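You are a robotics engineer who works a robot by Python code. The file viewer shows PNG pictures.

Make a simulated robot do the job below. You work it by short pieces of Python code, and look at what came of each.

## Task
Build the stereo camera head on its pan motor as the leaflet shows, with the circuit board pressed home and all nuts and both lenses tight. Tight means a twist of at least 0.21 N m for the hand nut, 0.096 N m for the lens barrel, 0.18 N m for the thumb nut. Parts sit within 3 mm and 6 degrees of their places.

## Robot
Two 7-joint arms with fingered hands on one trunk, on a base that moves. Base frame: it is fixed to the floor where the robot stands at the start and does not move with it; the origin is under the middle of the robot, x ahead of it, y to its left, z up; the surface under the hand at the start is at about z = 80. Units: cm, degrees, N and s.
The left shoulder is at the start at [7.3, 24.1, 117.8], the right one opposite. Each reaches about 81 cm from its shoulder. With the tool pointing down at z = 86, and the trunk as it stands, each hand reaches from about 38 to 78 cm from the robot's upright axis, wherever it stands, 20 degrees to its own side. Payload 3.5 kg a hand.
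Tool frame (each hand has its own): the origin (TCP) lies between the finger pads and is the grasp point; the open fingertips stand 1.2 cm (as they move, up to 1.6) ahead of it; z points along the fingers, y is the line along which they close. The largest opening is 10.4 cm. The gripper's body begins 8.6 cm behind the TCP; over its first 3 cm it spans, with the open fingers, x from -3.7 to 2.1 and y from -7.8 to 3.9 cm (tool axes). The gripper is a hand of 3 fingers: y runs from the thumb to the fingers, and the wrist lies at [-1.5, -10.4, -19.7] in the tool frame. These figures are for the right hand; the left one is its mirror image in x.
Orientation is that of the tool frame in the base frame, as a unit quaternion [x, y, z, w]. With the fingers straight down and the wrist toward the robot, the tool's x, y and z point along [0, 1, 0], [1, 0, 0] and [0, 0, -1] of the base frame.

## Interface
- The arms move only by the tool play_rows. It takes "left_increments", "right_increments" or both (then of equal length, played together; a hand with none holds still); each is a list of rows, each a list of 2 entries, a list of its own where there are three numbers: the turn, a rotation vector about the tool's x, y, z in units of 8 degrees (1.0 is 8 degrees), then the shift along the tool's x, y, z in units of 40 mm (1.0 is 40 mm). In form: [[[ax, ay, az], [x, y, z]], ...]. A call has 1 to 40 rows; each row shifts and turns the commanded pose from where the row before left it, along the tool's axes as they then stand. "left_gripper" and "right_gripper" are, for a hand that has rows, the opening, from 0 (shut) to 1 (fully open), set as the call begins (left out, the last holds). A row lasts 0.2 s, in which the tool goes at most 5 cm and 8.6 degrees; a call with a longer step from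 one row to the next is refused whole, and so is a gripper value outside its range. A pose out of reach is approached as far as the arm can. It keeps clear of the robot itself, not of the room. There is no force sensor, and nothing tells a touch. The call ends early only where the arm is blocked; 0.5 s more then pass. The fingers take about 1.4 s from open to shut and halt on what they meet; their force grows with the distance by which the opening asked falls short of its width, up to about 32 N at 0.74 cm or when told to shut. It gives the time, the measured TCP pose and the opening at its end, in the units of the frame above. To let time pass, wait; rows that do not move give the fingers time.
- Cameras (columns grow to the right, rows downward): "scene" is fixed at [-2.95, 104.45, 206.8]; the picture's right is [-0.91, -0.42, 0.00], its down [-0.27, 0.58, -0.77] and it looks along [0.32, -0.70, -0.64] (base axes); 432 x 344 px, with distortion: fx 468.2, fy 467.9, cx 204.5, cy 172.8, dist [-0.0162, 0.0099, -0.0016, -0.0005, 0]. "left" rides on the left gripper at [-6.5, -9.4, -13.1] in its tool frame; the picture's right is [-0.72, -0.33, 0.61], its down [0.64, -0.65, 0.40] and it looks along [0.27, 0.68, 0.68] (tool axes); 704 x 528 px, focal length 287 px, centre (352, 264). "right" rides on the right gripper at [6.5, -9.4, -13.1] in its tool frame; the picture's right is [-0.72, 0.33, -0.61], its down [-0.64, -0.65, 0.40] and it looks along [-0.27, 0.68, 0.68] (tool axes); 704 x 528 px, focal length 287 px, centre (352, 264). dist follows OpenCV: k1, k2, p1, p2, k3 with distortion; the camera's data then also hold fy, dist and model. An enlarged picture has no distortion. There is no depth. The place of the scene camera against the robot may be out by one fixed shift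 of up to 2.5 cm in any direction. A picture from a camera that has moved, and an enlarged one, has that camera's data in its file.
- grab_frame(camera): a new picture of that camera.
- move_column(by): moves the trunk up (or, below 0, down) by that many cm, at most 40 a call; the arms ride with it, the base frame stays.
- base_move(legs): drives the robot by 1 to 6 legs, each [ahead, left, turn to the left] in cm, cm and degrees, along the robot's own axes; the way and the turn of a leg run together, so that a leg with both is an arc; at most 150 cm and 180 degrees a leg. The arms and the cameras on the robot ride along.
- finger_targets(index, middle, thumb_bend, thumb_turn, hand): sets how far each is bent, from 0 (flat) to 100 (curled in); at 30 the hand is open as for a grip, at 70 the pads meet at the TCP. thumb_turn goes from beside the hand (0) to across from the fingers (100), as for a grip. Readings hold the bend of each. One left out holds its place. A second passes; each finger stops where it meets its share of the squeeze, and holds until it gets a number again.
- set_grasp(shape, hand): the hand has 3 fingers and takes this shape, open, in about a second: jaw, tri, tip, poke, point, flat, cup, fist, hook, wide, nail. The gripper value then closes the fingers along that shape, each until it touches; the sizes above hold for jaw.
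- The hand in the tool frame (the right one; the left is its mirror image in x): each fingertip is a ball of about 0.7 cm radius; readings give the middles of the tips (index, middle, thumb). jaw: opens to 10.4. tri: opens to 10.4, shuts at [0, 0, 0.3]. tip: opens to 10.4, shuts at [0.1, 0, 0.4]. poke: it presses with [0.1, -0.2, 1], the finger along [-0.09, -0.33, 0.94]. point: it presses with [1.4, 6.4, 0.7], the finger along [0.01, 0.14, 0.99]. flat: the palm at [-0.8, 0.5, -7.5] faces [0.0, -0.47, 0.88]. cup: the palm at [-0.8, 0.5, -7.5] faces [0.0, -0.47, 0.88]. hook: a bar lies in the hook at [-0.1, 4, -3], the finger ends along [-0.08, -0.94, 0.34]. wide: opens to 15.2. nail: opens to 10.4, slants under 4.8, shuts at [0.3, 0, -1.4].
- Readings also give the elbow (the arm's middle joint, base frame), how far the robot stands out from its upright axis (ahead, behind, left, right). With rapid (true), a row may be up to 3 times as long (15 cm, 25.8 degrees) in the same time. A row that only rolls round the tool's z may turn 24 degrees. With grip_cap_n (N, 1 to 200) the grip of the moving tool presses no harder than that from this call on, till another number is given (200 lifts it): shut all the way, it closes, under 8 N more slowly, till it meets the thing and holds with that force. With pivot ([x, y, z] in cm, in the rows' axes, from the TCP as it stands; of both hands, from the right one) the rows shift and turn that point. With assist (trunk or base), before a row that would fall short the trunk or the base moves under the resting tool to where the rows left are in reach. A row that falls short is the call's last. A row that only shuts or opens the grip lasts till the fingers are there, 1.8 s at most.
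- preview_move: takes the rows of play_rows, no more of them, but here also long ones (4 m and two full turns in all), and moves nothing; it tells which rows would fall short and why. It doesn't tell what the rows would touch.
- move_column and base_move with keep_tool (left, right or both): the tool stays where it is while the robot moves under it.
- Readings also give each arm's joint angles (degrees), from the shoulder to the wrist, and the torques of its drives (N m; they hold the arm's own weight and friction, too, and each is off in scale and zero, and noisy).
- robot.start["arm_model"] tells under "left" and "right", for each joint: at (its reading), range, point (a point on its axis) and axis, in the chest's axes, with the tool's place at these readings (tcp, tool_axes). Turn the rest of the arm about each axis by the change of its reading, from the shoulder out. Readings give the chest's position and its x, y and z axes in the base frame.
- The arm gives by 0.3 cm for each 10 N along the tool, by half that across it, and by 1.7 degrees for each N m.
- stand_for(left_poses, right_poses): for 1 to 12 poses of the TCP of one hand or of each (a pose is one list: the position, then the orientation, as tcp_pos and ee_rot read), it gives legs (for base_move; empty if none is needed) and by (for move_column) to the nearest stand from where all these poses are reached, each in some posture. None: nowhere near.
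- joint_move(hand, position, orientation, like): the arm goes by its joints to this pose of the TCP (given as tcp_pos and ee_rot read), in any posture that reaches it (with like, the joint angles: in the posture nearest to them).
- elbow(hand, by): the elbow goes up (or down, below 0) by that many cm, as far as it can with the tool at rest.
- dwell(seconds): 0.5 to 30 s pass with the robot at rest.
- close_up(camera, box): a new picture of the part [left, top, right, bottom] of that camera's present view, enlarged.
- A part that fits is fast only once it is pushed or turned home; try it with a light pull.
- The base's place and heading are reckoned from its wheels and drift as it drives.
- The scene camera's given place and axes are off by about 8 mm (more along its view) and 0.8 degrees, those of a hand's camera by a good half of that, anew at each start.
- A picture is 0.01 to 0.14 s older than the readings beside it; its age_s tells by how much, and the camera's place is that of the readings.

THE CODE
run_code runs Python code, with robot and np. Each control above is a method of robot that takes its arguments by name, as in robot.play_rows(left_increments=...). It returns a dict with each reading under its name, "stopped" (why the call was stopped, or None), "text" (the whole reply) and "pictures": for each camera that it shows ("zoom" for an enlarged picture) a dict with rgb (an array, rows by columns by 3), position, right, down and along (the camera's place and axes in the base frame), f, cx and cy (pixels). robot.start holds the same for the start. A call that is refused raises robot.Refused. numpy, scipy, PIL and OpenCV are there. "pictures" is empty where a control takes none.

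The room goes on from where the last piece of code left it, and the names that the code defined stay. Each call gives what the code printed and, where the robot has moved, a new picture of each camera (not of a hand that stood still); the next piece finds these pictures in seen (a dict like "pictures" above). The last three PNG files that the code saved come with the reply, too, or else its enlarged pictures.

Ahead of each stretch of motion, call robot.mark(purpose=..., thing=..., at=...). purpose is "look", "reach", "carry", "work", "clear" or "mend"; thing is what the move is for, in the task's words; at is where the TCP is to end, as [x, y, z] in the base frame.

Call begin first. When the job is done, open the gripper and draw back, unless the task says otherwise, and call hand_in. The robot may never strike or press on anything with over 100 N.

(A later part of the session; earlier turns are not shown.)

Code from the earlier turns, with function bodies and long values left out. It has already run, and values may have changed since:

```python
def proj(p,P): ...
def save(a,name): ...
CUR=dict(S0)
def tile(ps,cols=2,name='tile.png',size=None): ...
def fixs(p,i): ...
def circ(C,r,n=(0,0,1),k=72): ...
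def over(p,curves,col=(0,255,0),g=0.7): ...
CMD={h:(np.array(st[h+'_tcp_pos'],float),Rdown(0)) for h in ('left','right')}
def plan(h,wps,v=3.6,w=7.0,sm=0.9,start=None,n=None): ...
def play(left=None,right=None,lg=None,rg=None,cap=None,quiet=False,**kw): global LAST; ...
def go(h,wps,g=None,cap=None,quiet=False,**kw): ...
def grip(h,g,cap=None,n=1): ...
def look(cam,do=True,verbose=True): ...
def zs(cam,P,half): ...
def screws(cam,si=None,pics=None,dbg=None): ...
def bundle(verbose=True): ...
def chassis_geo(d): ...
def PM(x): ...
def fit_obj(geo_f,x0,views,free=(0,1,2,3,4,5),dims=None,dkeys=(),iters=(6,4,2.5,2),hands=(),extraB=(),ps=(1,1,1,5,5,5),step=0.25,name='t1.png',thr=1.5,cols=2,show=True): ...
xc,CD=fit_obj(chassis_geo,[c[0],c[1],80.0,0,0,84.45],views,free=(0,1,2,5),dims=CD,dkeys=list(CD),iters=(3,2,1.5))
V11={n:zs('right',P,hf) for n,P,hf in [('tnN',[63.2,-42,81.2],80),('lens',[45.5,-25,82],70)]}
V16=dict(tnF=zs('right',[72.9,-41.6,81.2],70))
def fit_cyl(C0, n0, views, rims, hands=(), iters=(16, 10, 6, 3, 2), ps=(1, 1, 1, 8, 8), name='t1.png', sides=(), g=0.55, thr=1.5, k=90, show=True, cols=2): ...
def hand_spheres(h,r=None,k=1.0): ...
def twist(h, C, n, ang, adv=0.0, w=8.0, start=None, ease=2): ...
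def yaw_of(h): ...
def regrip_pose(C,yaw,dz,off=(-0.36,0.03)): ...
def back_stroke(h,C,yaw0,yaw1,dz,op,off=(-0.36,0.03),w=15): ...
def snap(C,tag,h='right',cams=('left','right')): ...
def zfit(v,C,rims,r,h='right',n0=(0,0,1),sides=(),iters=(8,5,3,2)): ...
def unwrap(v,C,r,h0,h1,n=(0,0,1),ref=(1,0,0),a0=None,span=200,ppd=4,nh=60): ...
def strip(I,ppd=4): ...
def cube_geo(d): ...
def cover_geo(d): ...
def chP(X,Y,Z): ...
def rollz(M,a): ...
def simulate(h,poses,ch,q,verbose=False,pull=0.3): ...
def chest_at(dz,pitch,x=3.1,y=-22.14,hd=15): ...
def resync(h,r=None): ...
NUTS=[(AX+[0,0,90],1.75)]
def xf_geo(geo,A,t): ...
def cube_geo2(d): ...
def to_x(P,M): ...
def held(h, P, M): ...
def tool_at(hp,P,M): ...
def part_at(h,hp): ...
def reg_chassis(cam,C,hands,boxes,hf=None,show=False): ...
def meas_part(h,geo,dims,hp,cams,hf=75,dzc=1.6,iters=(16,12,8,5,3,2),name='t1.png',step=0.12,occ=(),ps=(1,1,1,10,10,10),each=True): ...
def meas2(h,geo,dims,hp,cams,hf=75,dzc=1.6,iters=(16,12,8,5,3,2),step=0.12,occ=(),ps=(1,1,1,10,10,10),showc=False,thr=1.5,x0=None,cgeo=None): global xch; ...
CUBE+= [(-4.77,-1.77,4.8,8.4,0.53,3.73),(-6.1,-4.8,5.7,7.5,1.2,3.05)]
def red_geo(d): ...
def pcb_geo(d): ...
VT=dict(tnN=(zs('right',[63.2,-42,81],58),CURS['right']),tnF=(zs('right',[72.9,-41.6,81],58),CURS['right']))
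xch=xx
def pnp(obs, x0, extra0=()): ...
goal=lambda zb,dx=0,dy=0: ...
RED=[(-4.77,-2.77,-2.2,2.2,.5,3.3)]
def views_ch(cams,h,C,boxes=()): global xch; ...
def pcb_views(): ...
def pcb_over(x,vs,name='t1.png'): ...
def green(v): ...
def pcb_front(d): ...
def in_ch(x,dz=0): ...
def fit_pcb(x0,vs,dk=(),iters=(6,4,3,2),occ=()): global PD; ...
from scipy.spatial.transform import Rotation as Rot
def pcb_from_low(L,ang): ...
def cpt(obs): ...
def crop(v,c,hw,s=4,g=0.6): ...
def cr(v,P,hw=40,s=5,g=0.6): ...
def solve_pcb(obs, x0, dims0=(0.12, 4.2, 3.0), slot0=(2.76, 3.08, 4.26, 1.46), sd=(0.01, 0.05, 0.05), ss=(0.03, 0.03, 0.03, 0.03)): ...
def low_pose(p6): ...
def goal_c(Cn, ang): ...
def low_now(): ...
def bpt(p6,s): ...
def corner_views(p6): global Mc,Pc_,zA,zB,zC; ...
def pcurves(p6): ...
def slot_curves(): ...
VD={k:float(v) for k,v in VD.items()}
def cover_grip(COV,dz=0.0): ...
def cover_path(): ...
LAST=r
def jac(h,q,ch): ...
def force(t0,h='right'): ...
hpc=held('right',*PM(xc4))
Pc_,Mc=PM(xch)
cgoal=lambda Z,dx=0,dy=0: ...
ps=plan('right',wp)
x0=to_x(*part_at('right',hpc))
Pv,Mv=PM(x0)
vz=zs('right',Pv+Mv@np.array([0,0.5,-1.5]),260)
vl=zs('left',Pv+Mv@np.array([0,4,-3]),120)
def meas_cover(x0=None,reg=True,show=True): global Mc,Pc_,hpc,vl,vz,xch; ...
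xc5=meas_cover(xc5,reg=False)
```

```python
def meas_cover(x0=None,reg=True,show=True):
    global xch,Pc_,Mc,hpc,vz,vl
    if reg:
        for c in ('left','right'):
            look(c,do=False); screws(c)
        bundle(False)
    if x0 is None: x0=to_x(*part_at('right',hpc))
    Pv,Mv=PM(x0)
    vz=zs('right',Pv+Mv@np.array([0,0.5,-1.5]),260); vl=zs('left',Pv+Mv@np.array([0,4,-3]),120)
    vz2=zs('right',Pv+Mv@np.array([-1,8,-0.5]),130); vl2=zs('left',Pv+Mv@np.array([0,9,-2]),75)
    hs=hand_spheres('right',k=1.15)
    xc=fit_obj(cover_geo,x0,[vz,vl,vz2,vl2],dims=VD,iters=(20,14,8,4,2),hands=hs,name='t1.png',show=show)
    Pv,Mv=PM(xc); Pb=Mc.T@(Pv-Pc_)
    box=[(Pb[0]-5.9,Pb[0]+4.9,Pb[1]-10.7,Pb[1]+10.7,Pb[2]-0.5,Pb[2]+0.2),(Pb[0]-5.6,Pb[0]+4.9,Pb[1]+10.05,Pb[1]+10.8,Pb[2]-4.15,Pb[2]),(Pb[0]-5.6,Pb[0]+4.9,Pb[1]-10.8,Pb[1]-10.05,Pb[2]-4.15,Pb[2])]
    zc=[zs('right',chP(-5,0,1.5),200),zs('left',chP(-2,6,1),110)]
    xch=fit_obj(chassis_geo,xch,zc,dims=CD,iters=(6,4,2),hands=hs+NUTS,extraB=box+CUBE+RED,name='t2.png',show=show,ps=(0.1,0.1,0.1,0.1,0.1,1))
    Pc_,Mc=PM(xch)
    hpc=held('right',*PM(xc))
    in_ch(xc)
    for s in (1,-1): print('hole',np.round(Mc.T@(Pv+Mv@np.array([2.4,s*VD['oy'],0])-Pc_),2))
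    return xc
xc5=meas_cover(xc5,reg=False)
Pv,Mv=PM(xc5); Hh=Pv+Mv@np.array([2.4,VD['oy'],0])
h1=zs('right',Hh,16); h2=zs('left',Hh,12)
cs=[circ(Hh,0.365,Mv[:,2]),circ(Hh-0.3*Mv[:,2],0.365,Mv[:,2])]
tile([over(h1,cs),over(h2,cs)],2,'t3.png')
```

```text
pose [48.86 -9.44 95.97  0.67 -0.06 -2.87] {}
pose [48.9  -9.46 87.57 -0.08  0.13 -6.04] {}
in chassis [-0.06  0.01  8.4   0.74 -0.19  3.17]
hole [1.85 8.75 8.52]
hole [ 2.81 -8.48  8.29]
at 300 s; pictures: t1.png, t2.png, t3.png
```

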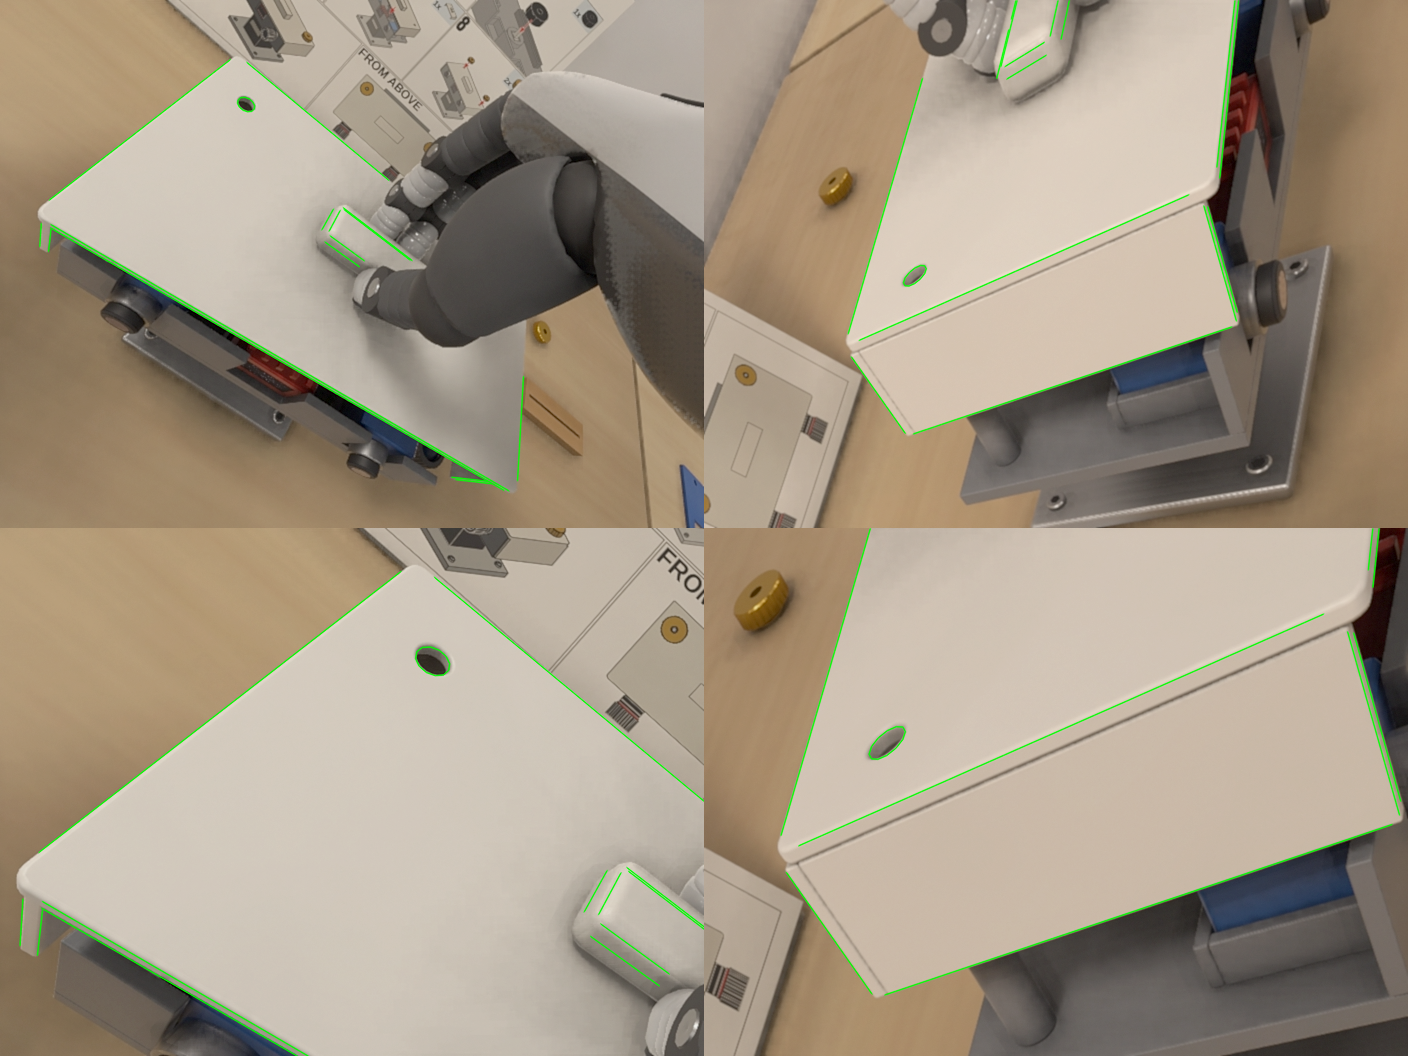

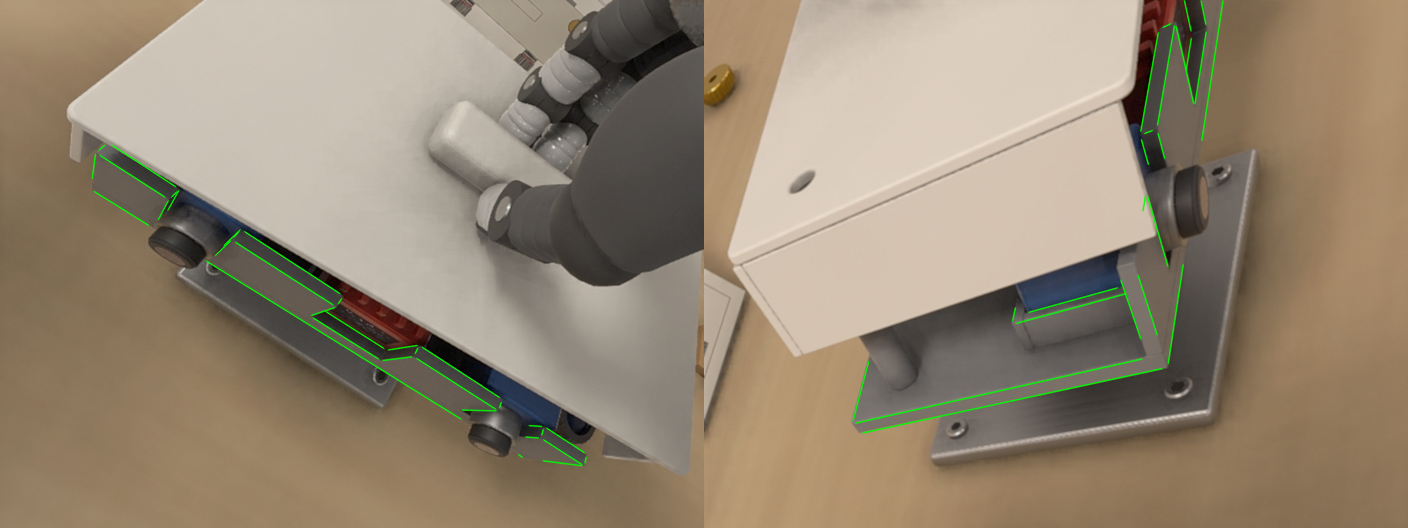

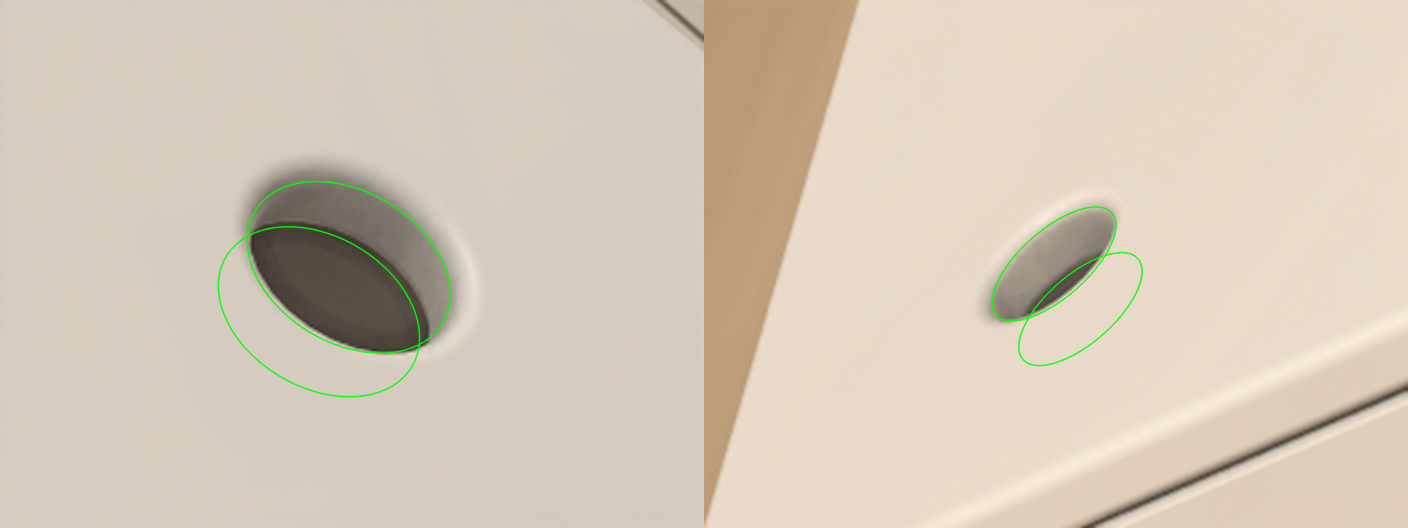

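```python
def cgoal(Z,dx=0,dy=0,ang=(0,0,0)): return tool_at(hpc,chP(dx,dy,Z),Mc@PM(np.r_[0,0,0,ang])[1])
g=cgoal(8.05)
robot.mark(purpose='carry',thing='cover',at=[float(v) for v in cgoal(4.2)[0]])
r=go('right',[(g[0],g[1],0.3,1.0)])
print(LAST['right_fingertips'])
xc6=meas_cover(show=False)
tile([vz,vl],2,'t1.png')
```

```text
right t 301.6 P [48.56 -9.03 96.92] err [ 0.02 -0.07 -0.19] ang [-0.11 -0.07 -0.02] gap 1.46 q [72, 5, -85, 94, 30, -107, 104] stop None
[[0.59, 1.31, 0.44], [-1.2, 1.32, 0.15], [0.05, -1.49, 0.26]]
station 102 left 60
station 103 right 84
pose [48.93 -9.38 95.63 -0.73  0.33 -9.69] {}
pose [48.9  -9.45 87.58  0.1   0.11 -6.03] {}
in chassis [ 0.01  0.09  8.05 -0.82  0.22 -3.67]
hole [2.95 8.55 7.92]
hole [ 1.85 -8.67  8.17]
at 302 s; pictures: scene, right, t1.png
```

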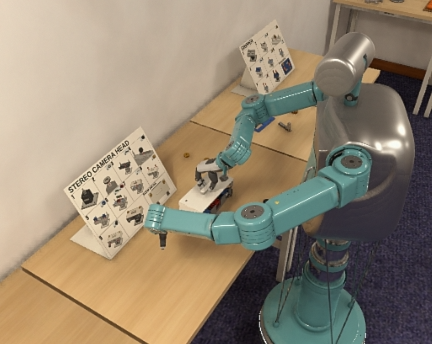

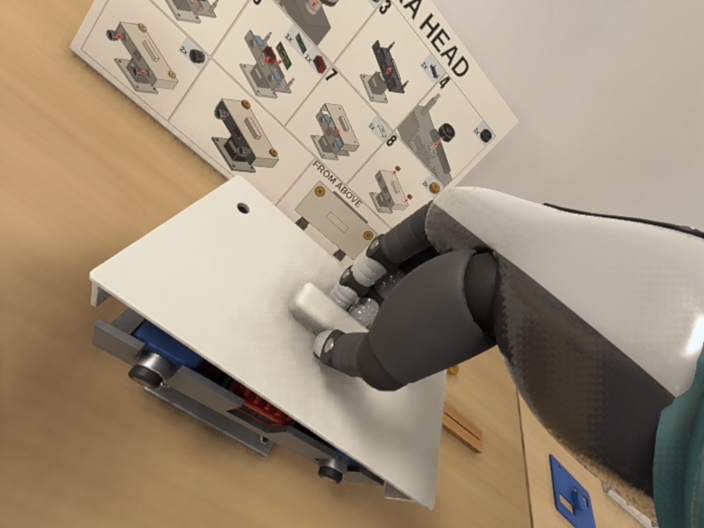

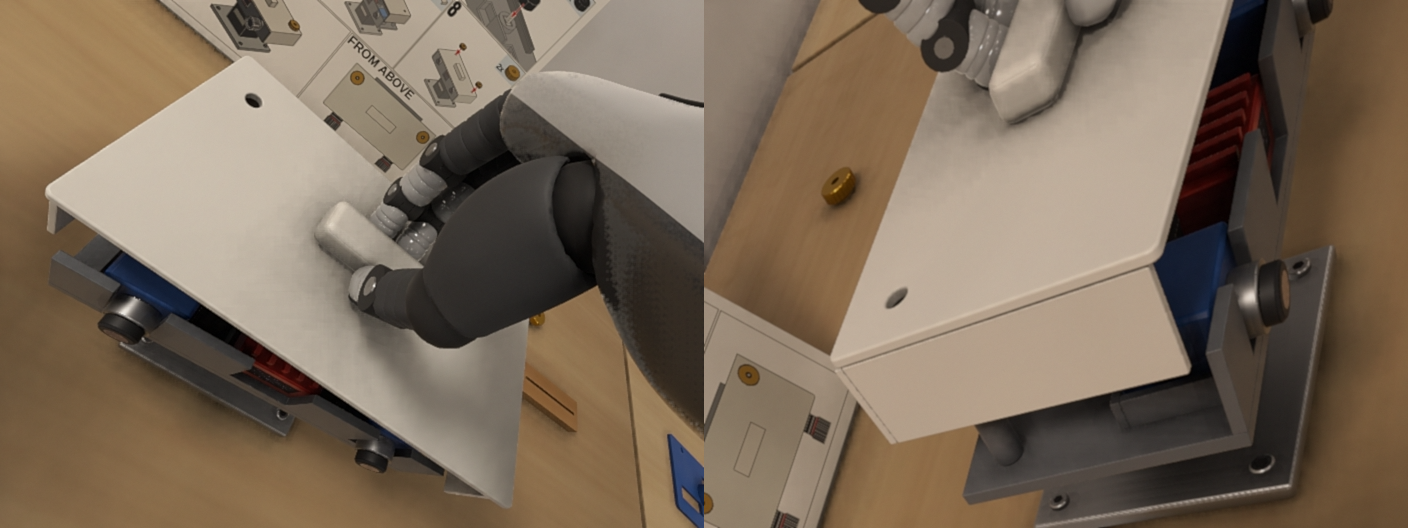

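```python
import io,contextlib
def quick_yaw():
    global LAST
    with contextlib.redirect_stdout(io.StringIO()):
        pic=robot.grab_frame(camera='right')['pictures']['right']
    import cv2
    g=cv2.cvtColor(pic['rgb'],cv2.COLOR_RGB2GRAY).astype(float)
    sub=g[190:228,222:262]; w=np.clip(np.median(sub)-sub-25,0,None); yy,xx=np.mgrid[190:228,222:262]
    return round((w*xx).sum()/w.sum(),2),round((w*yy).sum()/w.sum(),2)
print(quick_yaw())
for k in range(4):
    r=robot.dwell(seconds=0.5); LAST=r
    print(r['time'],quick_yaw(),r['right_fingertips'],r['right_bend'],r['right_finger_gap'])
```

```text
(np.float64(242.51), np.float64(207.97))
302.1 (np.float64(242.75), np.float64(207.67)) [[0.59, 1.31, 0.44], [-1.2, 1.32, 0.15], [0.0, -1.49, 0.13]] [66.0, 66.0, 64.0, 100.0] 1.47
302.6 (np.float64(242.68), np.float64(207.79)) [[0.59, 1.31, 0.44], [-1.07, 1.26, 0.47], [0.01, -1.54, 0.27]] [66.0, 66.0, 64.0, 100.0] 1.46
303.1 (np.float64(240.55), np.float64(208.56)) [[0.59, 1.31, 0.44], [-1.07, 1.26, 0.47], [0.01, -1.54, 0.27]] [66.0, 65.0, 64.0, 100.0] 1.39
303.6 (np.float64(240.52), np.float64(208.6)) [[0.59, 1.31, 0.44], [-1.07, 1.26, 0.47], [0.01, -1.54, 0.27]] [66.0, 65.0, 64.0, 100.0] 1.39
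at 304 s; pictures: scene
```

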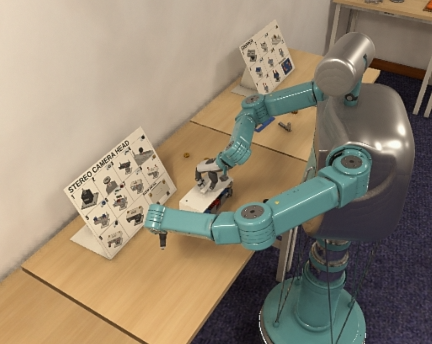

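```python
x0=xc6.copy(); x0[5]+=1.2
xc7=meas_cover(x0,show=False)
g1=cgoal(7.95,0.7); g2=cgoal(6.45,0.75); g3=cgoal(6.2,0.0)
ps=plan('right',[(g1[0],g1[1],0.4,1.4),(g2[0],g2[1],0.6,1.4),(g3[0],g3[1],0.25,1.4)],sm=0.6)
print(len(ps))
r=play(right=ps)
print(LAST['right_fingertips'],quick_yaw())
xc8=meas_cover(show=False)
tile([vz,vl],2,'t1.png')
```

```text
station 104 left 60
station 105 right 85
pose [48.94 -9.41 95.62 -0.31  0.14 -8.35] {}
pose [48.9  -9.45 87.58  0.09  0.11 -6.03] {}
in chassis [ 0.02  0.05  8.05 -0.39  0.02 -2.32]
hole [2.77 8.58 7.99]
hole [ 2.07 -8.67  8.11]
9
right t 305.9 P [48.7  -9.13 95.26] err [ 0.21 -0.09 -0.  ] ang [-0.23 -0.34 -0.23] gap 1.39 q [71, 6, -88, 95, 28, -103, 104] stop None
[[0.59, 1.31, 0.44], [-1.07, 1.26, 0.47], [0.01, -1.54, 0.27]] (np.float64(241.86), np.float64(207.35))
station 106 left 61
station 107 right 82
pose [48.92 -9.48 93.83  0.01 -0.16 -6.27] {}
pose [48.89 -9.44 87.61  0.15  0.15 -6.02] {}
in chassis [ 0.01 -0.02  6.22 -0.14 -0.31 -0.25]
hole [2.45 8.6  6.22]
hole [ 2.38 -8.66  6.26]
at 306 s; pictures: scene, right, t1.png
```

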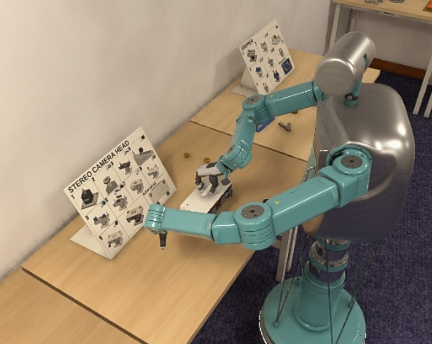

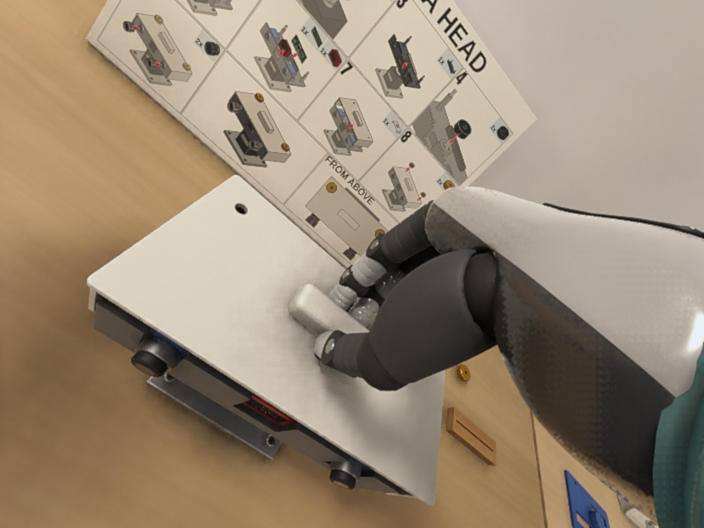

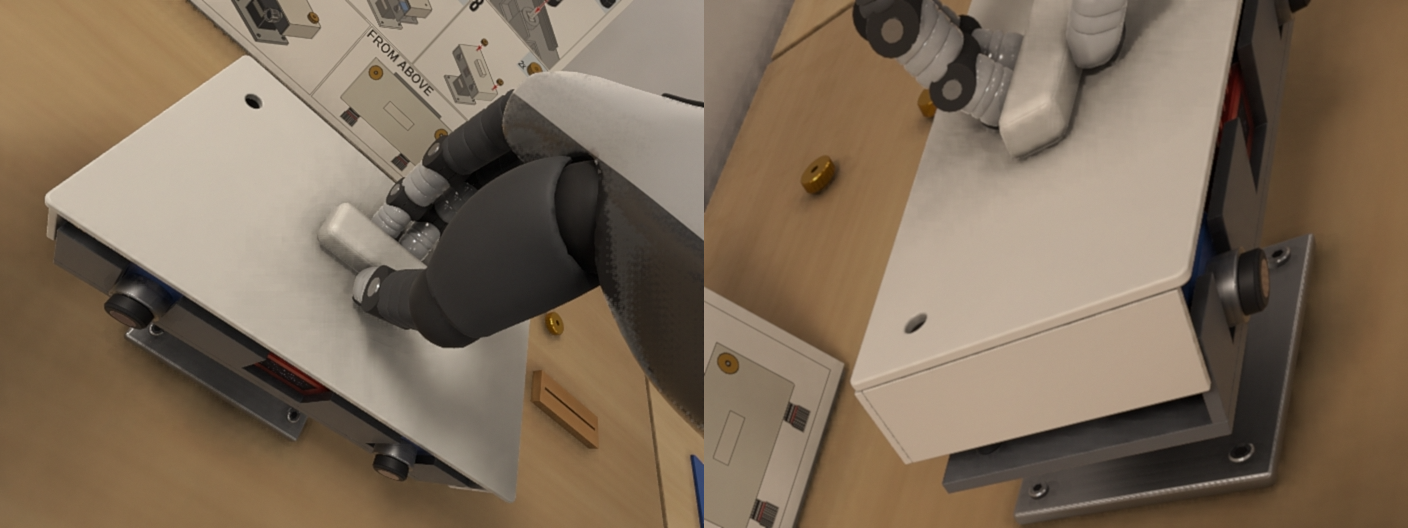

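```python
t0=np.array(LAST['right_joint torques'])
P,M=CMD['right']; g=(P+np.array([0.02,0.0,-0.95]),M)
r=go('right',[(g[0],g[1],0.3,1.4)],sm=0.5)
print(force(t0),LAST['right_fingertips'],quick_yaw())
xc9=meas_cover(show=False)
tile([vz,vl],2,'t1.png')
```

```text
right t 307.1 P [48.66 -9.19 94.17] err [ 0.15 -0.15 -0.14] ang [-0.23 -0.34 -0.23] gap 1.39 q [70, 6, -88, 94, 27, -102, 104] stop None
[-1.1 -0.8  0.9] [[0.59, 1.31, 0.44], [-1.07, 1.26, 0.47], [0.01, -1.54, 0.27]] (np.float64(243.88), np.float64(206.14))
station 108 left 61
station 109 right 80
pose [48.91 -9.43 93.05 -1.87 -0.81 -6.34] {}
pose [48.91 -9.44 87.58  0.01 -0.13 -6.09] {}
in chassis [ 0.01  0.02  5.47 -1.89 -0.68 -0.26]
hole [2.45 8.63 5.22]
hole [ 2.37 -8.62  5.78]
at 307 s; pictures: scene, right, t1.png
```

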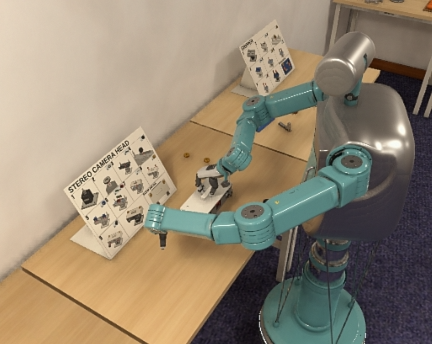

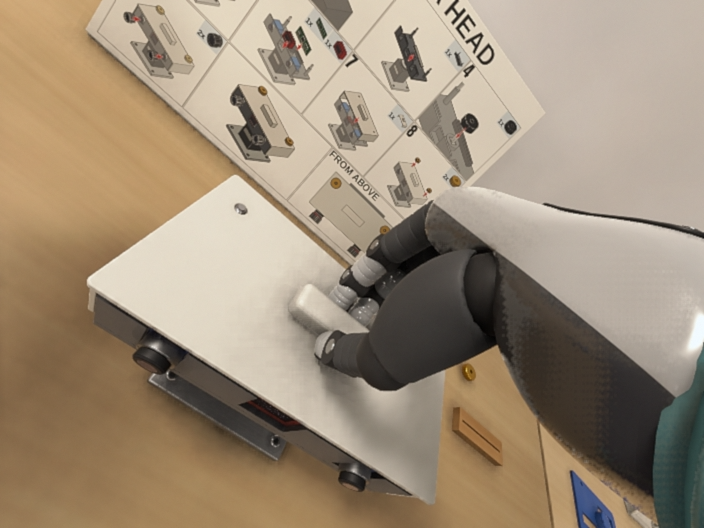

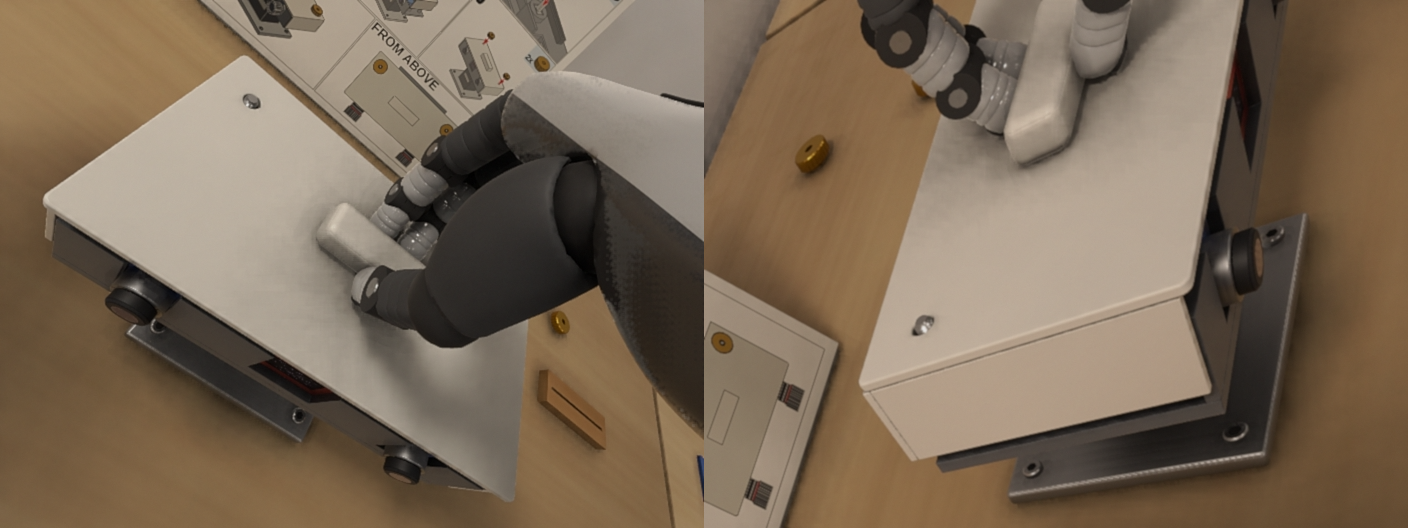

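```python
Lp=chP(2.395,8.62,5.2)
def about(P,M,C,rv):
    Rr=Rot.from_rotvec(np.radians(Mc@np.array(rv,float))).as_matrix(); return C+Rr@(P-C),Rr@M
P,M=CMD['right']
ps=[about(P,M,Lp,rv) for rv in ([0.5,0,0.3],[1.0,0,0.6],[1.5,0,0.9],[1.9,0,0.6],[2.0,0,0.3])]
r=play(right=ps)
print(force(t0),LAST['right_fingertips'],quick_yaw())
x0=xc9.copy(); x0[3]+=1.0; x0[2]-=0.15
xc10=meas_cover(x0,show=False)
tile([vz,vl],2,'t1.png')
```

```text
right t 308.5 P [48.57 -9.2  93.91] err [ 0.02 -0.1  -0.11] ang [ 0.12 -0.17  0.08] gap 1.39 q [69, 8, -88, 95, 26, -100, 105] stop None
[-0.1 -1.   1.6] [[0.59, 1.31, 0.44], [-1.07, 1.26, 0.47], [0.01, -1.54, 0.27]] (np.float64(244.81), np.float64(206.5))
station 110 left 62
station 111 right 80
pose [48.98 -9.48 92.53  1.56  0.38 -6.04] {}
pose [48.91 -9.44 87.57  0.01 -0.14 -6.01] {}
in chassis [ 0.09 -0.03  4.96  1.55  0.52 -0.03]
hole [2.49 8.59 5.17]
hole [ 2.48 -8.66  4.7 ]
at 309 s; pictures: scene, right, t1.png
```

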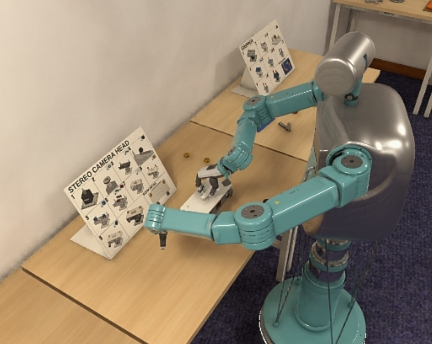

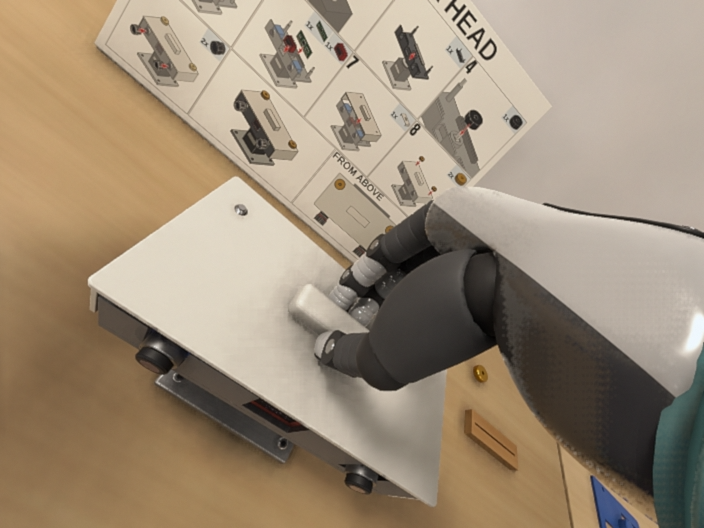

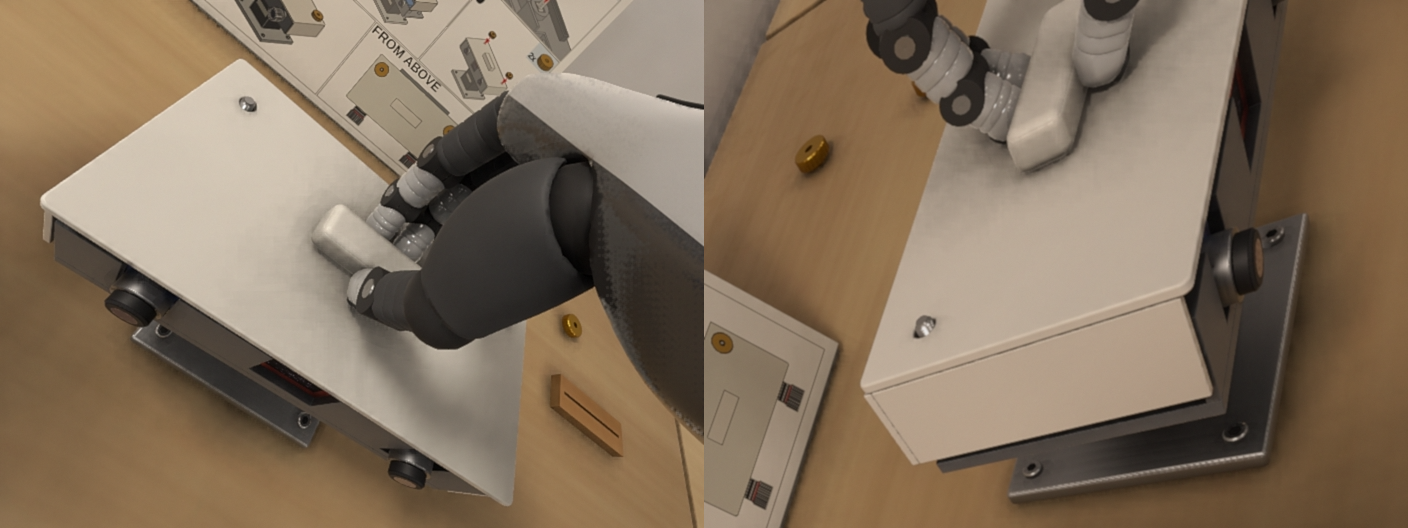

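```python
P,M=CMD['right']
P1,M1=about(P,M,chP(0,0,5.0),[-1.5,-0.3,0]); P1=P1+np.array([-0.03,0,-0.3]); P2=P1+np.array([0,0,-0.72])
r=go('right',[(P1,M1,0.15,0.8),(P2,M1,0.2,0.8)],sm=0.5)
print(force(t0),LAST['right_fingertips'],quick_yaw())
x0=xc10.copy(); x0[3]=0; x0[2]=xch[2]+4.2
xc11=meas_cover(x0,show=False)
tile([vz,vl],2,'t1.png')
```

```text
right t 310.0 P [48.46 -9.14 93.16] err [-0.06 -0.07  0.17] ang [ 0.17 -0.28  0.05] gap 1.39 q [68, 6, -89, 93, 26, -100, 104] stop None
[ 0.3  0.6 -4.6] [[0.59, 1.31, 0.44], [-1.07, 1.26, 0.47], [-0.14, -1.56, 0.22]] (np.float64(246.21), np.float64(206.89))
station 112 left 61
station 113 right 77
pose [48.91 -9.47 91.79 -0.11 -0.04 -5.79] {}
pose [48.9  -9.44 87.56  0.01  0.26 -5.97] {}
in chassis [-0.01 -0.03  4.24 -0.12 -0.29  0.18]
hole [2.37 8.61 4.23]
hole [ 2.42 -8.65  4.27]
at 310 s; pictures: scene, right, t1.png
```

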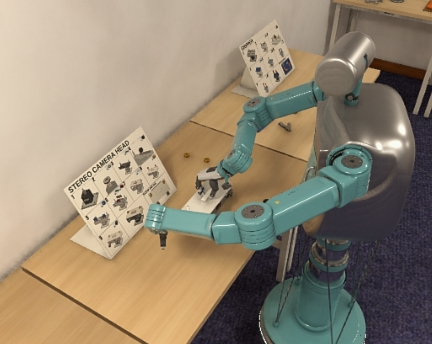

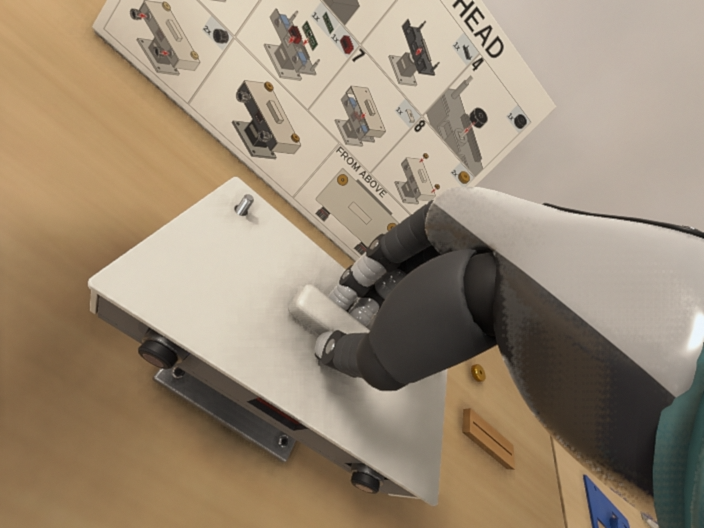

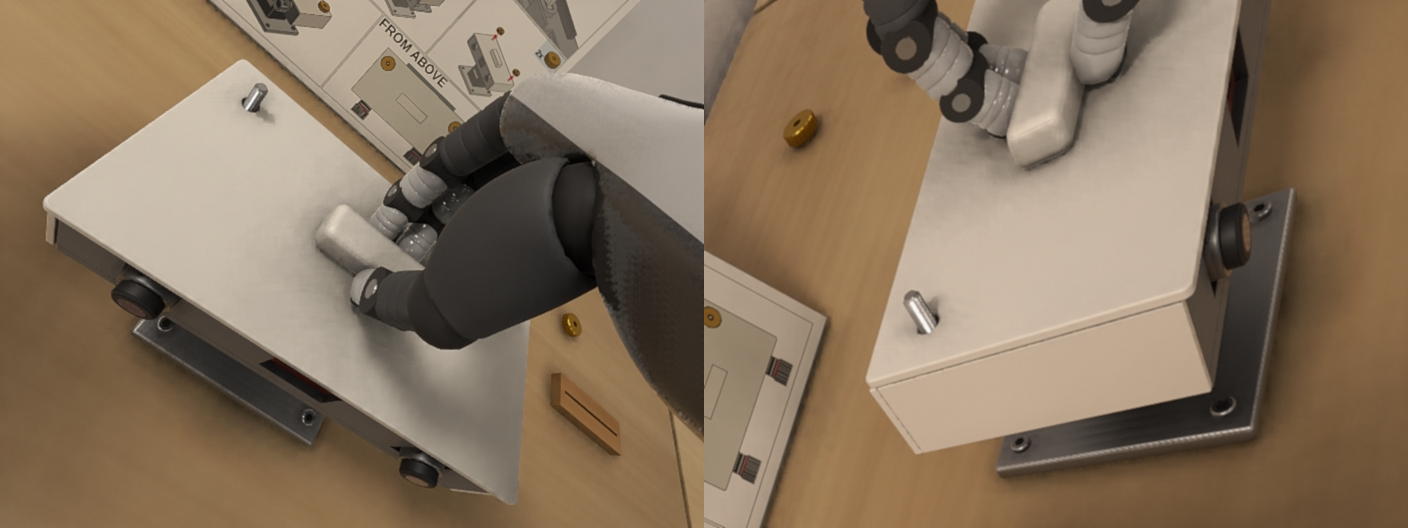

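```python
print({k:(type(v),len(v),v[1] if isinstance(v,tuple) else None) for k,v in VT.items()})
print(type(VT['tnN'][0]), V11.keys(), V16.keys())
pl=CUR['left']
print(proj(pl,chP(2.4,-8.62,5.5)),proj(pl,chP(2.4,8.62,5.5)))
save(pl['rgb'],'t2.png')
def getv(e):
    p,s=e
    return fixs(p,s) if s is not None else p
def vlist(e):
    if isinstance(e,list): return [getv(k) for k in e]
    return [getv(e)]
NV=vlist(VT['tnN'])+vlist(VT['s96N'])+[zs('right',np.array([63.2,-42,80.8]),12),zs('left',np.array([63.2,-42,80.8]),10)]
FV=vlist(VT['tnF'])+vlist(VT['s96F'])+[zs('right',np.array([72.9,-41.57,80.8]),12),zs('left',np.array([72.9,-41.57,80.8]),10)]
print([np.round(v['position'],1) for v in NV],[np.round(v['position'],1) for v in FV])
tile(NV+FV,4,'t1.png',size=(440,330))
```

```text
{'tnN': (<class 'tuple'>, 2, 63), 'tnF': (<class 'tuple'>, 2, 63), 's96N': (<class 'tuple'>, 2, None), 's96F': (<class 'tuple'>, 2, None)}
<class 'dict'> dict_keys(['tnN', 'lens']) dict_keys(['tnF'])
[457.053   1.257] [422.721 121.159]
[array([ 46.7, -34. , 101. ]), array([ 35. , -32.9, 101.7]), array([ 39.8,  -2.3, 105.6]), array([ 40.6,  22. , 109.9])] [array([ 46.7, -34. , 101. ]), array([ 35. , -32.9, 101.7]), array([ 39.8,  -2.3, 105.6]), array([ 40.6,  22. , 109.9])]
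at 310 s; pictures: t2.png, t1.png
```

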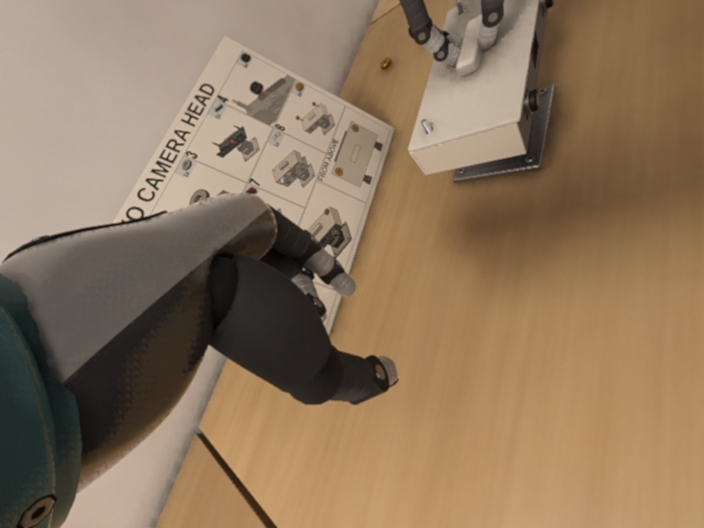

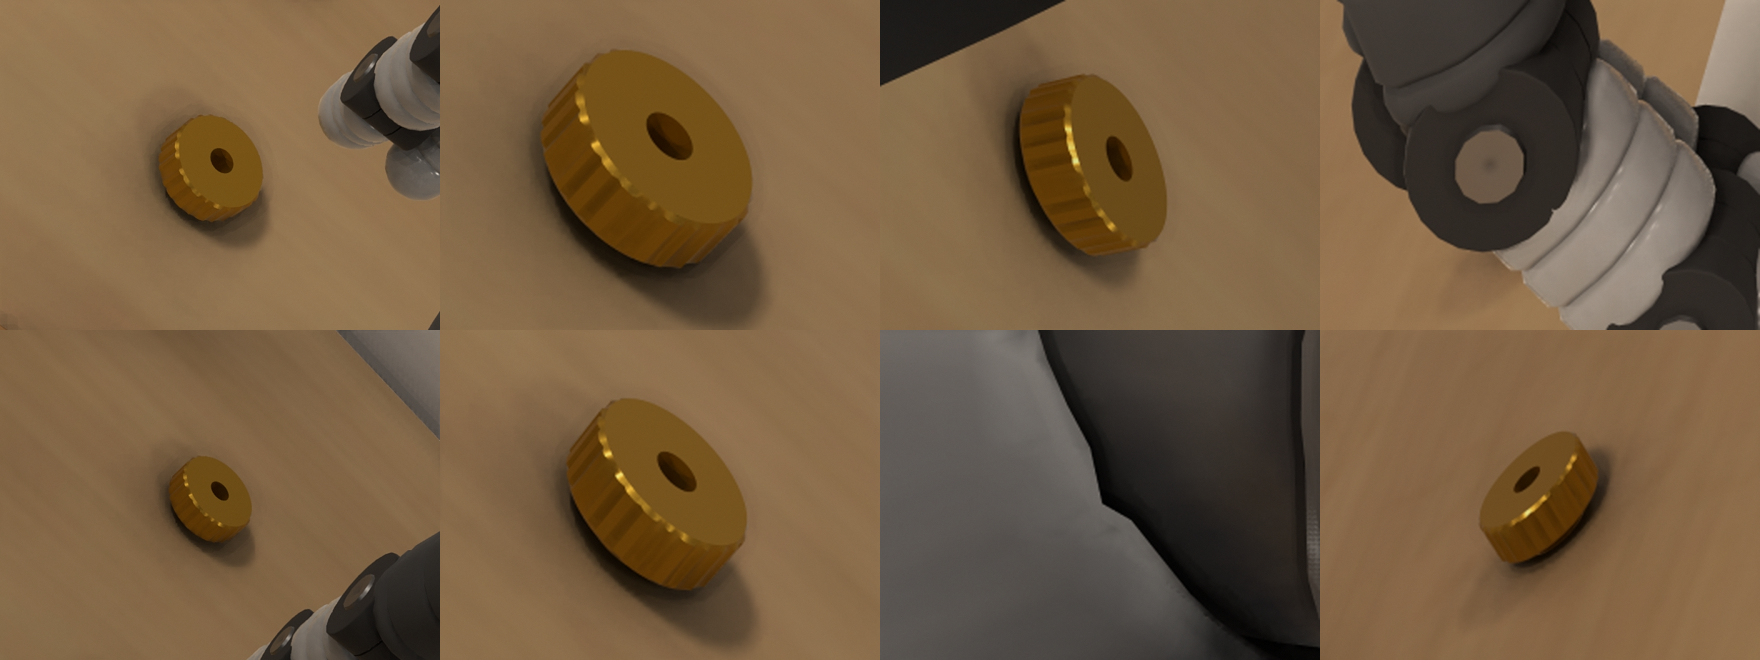

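```python
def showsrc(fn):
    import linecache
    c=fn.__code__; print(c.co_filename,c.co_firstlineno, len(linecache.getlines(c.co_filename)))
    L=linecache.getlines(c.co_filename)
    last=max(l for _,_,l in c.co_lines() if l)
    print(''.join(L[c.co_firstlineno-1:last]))
for fn in (fit_cyl,zfit,twist,regrip_pose,back_stroke,unwrap,strip,snap,plan,play,grip,held,part_at,hand_spheres): showsrc(fn)
```

```text
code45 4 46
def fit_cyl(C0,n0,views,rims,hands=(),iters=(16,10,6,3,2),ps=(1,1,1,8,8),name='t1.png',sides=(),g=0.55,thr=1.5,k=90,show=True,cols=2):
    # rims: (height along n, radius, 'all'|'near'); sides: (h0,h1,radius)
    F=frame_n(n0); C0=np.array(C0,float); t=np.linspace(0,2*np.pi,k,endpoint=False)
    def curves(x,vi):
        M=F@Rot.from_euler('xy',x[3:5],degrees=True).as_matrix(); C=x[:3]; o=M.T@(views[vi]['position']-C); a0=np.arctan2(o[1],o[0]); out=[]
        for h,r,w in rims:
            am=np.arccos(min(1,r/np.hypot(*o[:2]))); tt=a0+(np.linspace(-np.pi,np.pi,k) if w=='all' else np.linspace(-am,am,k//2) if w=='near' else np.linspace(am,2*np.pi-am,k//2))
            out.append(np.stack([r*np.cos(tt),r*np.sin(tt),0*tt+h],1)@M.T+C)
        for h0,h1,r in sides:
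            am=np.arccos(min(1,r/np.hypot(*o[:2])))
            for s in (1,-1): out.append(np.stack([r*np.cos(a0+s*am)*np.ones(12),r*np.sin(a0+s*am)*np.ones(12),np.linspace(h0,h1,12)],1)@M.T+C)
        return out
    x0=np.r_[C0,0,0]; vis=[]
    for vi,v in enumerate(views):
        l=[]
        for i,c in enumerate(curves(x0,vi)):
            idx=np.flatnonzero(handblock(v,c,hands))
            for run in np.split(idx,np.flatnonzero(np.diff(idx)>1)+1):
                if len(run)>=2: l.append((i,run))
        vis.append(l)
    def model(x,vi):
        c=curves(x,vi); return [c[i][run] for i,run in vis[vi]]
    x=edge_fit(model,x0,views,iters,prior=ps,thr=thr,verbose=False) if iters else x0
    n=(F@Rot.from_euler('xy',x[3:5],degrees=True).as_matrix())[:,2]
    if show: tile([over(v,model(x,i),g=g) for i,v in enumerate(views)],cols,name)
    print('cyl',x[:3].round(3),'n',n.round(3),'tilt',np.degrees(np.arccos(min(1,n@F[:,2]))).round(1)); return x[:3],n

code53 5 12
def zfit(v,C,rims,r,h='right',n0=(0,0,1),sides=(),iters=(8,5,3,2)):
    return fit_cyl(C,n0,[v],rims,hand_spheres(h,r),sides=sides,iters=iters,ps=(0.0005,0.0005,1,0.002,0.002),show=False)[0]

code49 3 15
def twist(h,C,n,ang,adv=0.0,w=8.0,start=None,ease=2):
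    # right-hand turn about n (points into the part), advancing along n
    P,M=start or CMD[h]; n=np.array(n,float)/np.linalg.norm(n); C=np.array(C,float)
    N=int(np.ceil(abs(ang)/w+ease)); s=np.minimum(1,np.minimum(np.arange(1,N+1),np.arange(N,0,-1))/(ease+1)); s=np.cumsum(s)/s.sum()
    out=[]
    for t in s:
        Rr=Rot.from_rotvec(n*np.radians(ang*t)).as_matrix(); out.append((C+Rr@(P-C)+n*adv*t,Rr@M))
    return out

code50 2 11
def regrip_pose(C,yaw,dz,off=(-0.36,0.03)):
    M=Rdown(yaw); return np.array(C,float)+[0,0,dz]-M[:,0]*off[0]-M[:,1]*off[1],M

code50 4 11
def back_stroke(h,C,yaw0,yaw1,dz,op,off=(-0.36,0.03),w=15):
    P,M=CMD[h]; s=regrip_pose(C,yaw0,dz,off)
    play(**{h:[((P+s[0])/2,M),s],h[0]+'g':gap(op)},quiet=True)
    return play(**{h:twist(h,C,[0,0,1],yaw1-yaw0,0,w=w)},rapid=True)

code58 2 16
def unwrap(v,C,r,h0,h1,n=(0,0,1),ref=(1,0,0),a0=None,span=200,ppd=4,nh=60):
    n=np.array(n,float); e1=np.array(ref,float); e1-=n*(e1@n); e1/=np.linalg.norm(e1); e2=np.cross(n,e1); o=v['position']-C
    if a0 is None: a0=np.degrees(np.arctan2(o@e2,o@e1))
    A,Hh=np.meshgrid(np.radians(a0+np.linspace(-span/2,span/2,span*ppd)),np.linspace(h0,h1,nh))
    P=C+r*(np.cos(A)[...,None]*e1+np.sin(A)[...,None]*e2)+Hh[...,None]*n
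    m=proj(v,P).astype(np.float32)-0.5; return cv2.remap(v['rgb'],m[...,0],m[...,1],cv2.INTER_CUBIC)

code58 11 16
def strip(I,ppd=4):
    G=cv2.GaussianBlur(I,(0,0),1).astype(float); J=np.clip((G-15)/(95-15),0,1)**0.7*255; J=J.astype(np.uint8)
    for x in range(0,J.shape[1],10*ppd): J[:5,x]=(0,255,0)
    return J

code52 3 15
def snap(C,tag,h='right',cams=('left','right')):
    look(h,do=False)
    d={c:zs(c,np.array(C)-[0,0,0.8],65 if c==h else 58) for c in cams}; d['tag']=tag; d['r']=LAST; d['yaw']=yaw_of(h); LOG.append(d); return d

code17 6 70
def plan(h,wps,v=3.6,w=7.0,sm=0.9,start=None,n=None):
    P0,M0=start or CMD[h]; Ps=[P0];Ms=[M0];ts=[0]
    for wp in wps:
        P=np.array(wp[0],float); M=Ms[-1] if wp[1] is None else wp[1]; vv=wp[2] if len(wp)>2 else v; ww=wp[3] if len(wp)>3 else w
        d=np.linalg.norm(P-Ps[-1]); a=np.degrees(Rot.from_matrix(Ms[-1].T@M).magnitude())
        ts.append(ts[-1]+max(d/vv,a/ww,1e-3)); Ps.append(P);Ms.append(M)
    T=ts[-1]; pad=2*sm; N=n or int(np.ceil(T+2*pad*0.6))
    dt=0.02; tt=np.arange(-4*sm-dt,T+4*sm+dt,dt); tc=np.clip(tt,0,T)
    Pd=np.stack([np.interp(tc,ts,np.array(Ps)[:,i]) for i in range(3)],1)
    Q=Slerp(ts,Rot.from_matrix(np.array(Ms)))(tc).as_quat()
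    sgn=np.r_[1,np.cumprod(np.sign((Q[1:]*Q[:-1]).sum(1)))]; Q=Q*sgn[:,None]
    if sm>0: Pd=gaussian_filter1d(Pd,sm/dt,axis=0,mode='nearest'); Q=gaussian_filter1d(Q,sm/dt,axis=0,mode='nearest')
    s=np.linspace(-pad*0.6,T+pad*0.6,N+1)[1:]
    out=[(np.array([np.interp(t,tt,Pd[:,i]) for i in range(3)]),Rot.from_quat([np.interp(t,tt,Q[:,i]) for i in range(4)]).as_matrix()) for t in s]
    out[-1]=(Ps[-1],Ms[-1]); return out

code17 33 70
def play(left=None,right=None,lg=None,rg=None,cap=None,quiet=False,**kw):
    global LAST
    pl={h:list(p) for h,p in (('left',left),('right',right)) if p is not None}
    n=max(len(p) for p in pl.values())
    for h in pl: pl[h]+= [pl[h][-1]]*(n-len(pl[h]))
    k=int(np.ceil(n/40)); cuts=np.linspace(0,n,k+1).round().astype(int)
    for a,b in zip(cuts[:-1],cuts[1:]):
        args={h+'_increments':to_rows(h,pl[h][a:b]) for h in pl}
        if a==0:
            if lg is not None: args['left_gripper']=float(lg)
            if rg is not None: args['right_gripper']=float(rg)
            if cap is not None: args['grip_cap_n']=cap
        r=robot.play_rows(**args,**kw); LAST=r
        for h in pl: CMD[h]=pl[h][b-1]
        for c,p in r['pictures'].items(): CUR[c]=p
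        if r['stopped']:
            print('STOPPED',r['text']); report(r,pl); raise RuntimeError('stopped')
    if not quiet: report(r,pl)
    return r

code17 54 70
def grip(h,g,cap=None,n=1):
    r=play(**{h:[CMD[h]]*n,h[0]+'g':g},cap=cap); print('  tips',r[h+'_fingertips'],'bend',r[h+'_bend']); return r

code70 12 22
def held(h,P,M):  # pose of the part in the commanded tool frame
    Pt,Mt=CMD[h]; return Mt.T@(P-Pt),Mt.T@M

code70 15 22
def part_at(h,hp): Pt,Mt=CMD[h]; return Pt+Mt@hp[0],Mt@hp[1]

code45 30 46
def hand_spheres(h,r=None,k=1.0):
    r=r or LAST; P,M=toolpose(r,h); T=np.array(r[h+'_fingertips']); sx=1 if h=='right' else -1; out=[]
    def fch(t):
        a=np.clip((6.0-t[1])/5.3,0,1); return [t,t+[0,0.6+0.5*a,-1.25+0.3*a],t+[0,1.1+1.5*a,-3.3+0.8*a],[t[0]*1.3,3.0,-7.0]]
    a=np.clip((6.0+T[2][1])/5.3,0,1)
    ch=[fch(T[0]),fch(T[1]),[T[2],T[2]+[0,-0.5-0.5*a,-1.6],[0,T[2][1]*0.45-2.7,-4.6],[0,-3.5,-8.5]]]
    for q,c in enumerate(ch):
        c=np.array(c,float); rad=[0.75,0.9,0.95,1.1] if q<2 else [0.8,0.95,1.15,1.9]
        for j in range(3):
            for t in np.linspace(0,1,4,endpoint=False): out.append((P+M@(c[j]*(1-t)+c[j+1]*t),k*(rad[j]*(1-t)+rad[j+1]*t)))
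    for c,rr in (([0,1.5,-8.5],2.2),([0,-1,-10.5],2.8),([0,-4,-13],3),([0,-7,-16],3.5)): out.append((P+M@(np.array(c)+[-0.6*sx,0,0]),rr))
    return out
at 310 s; pictures: none, as the robot has not moved
```

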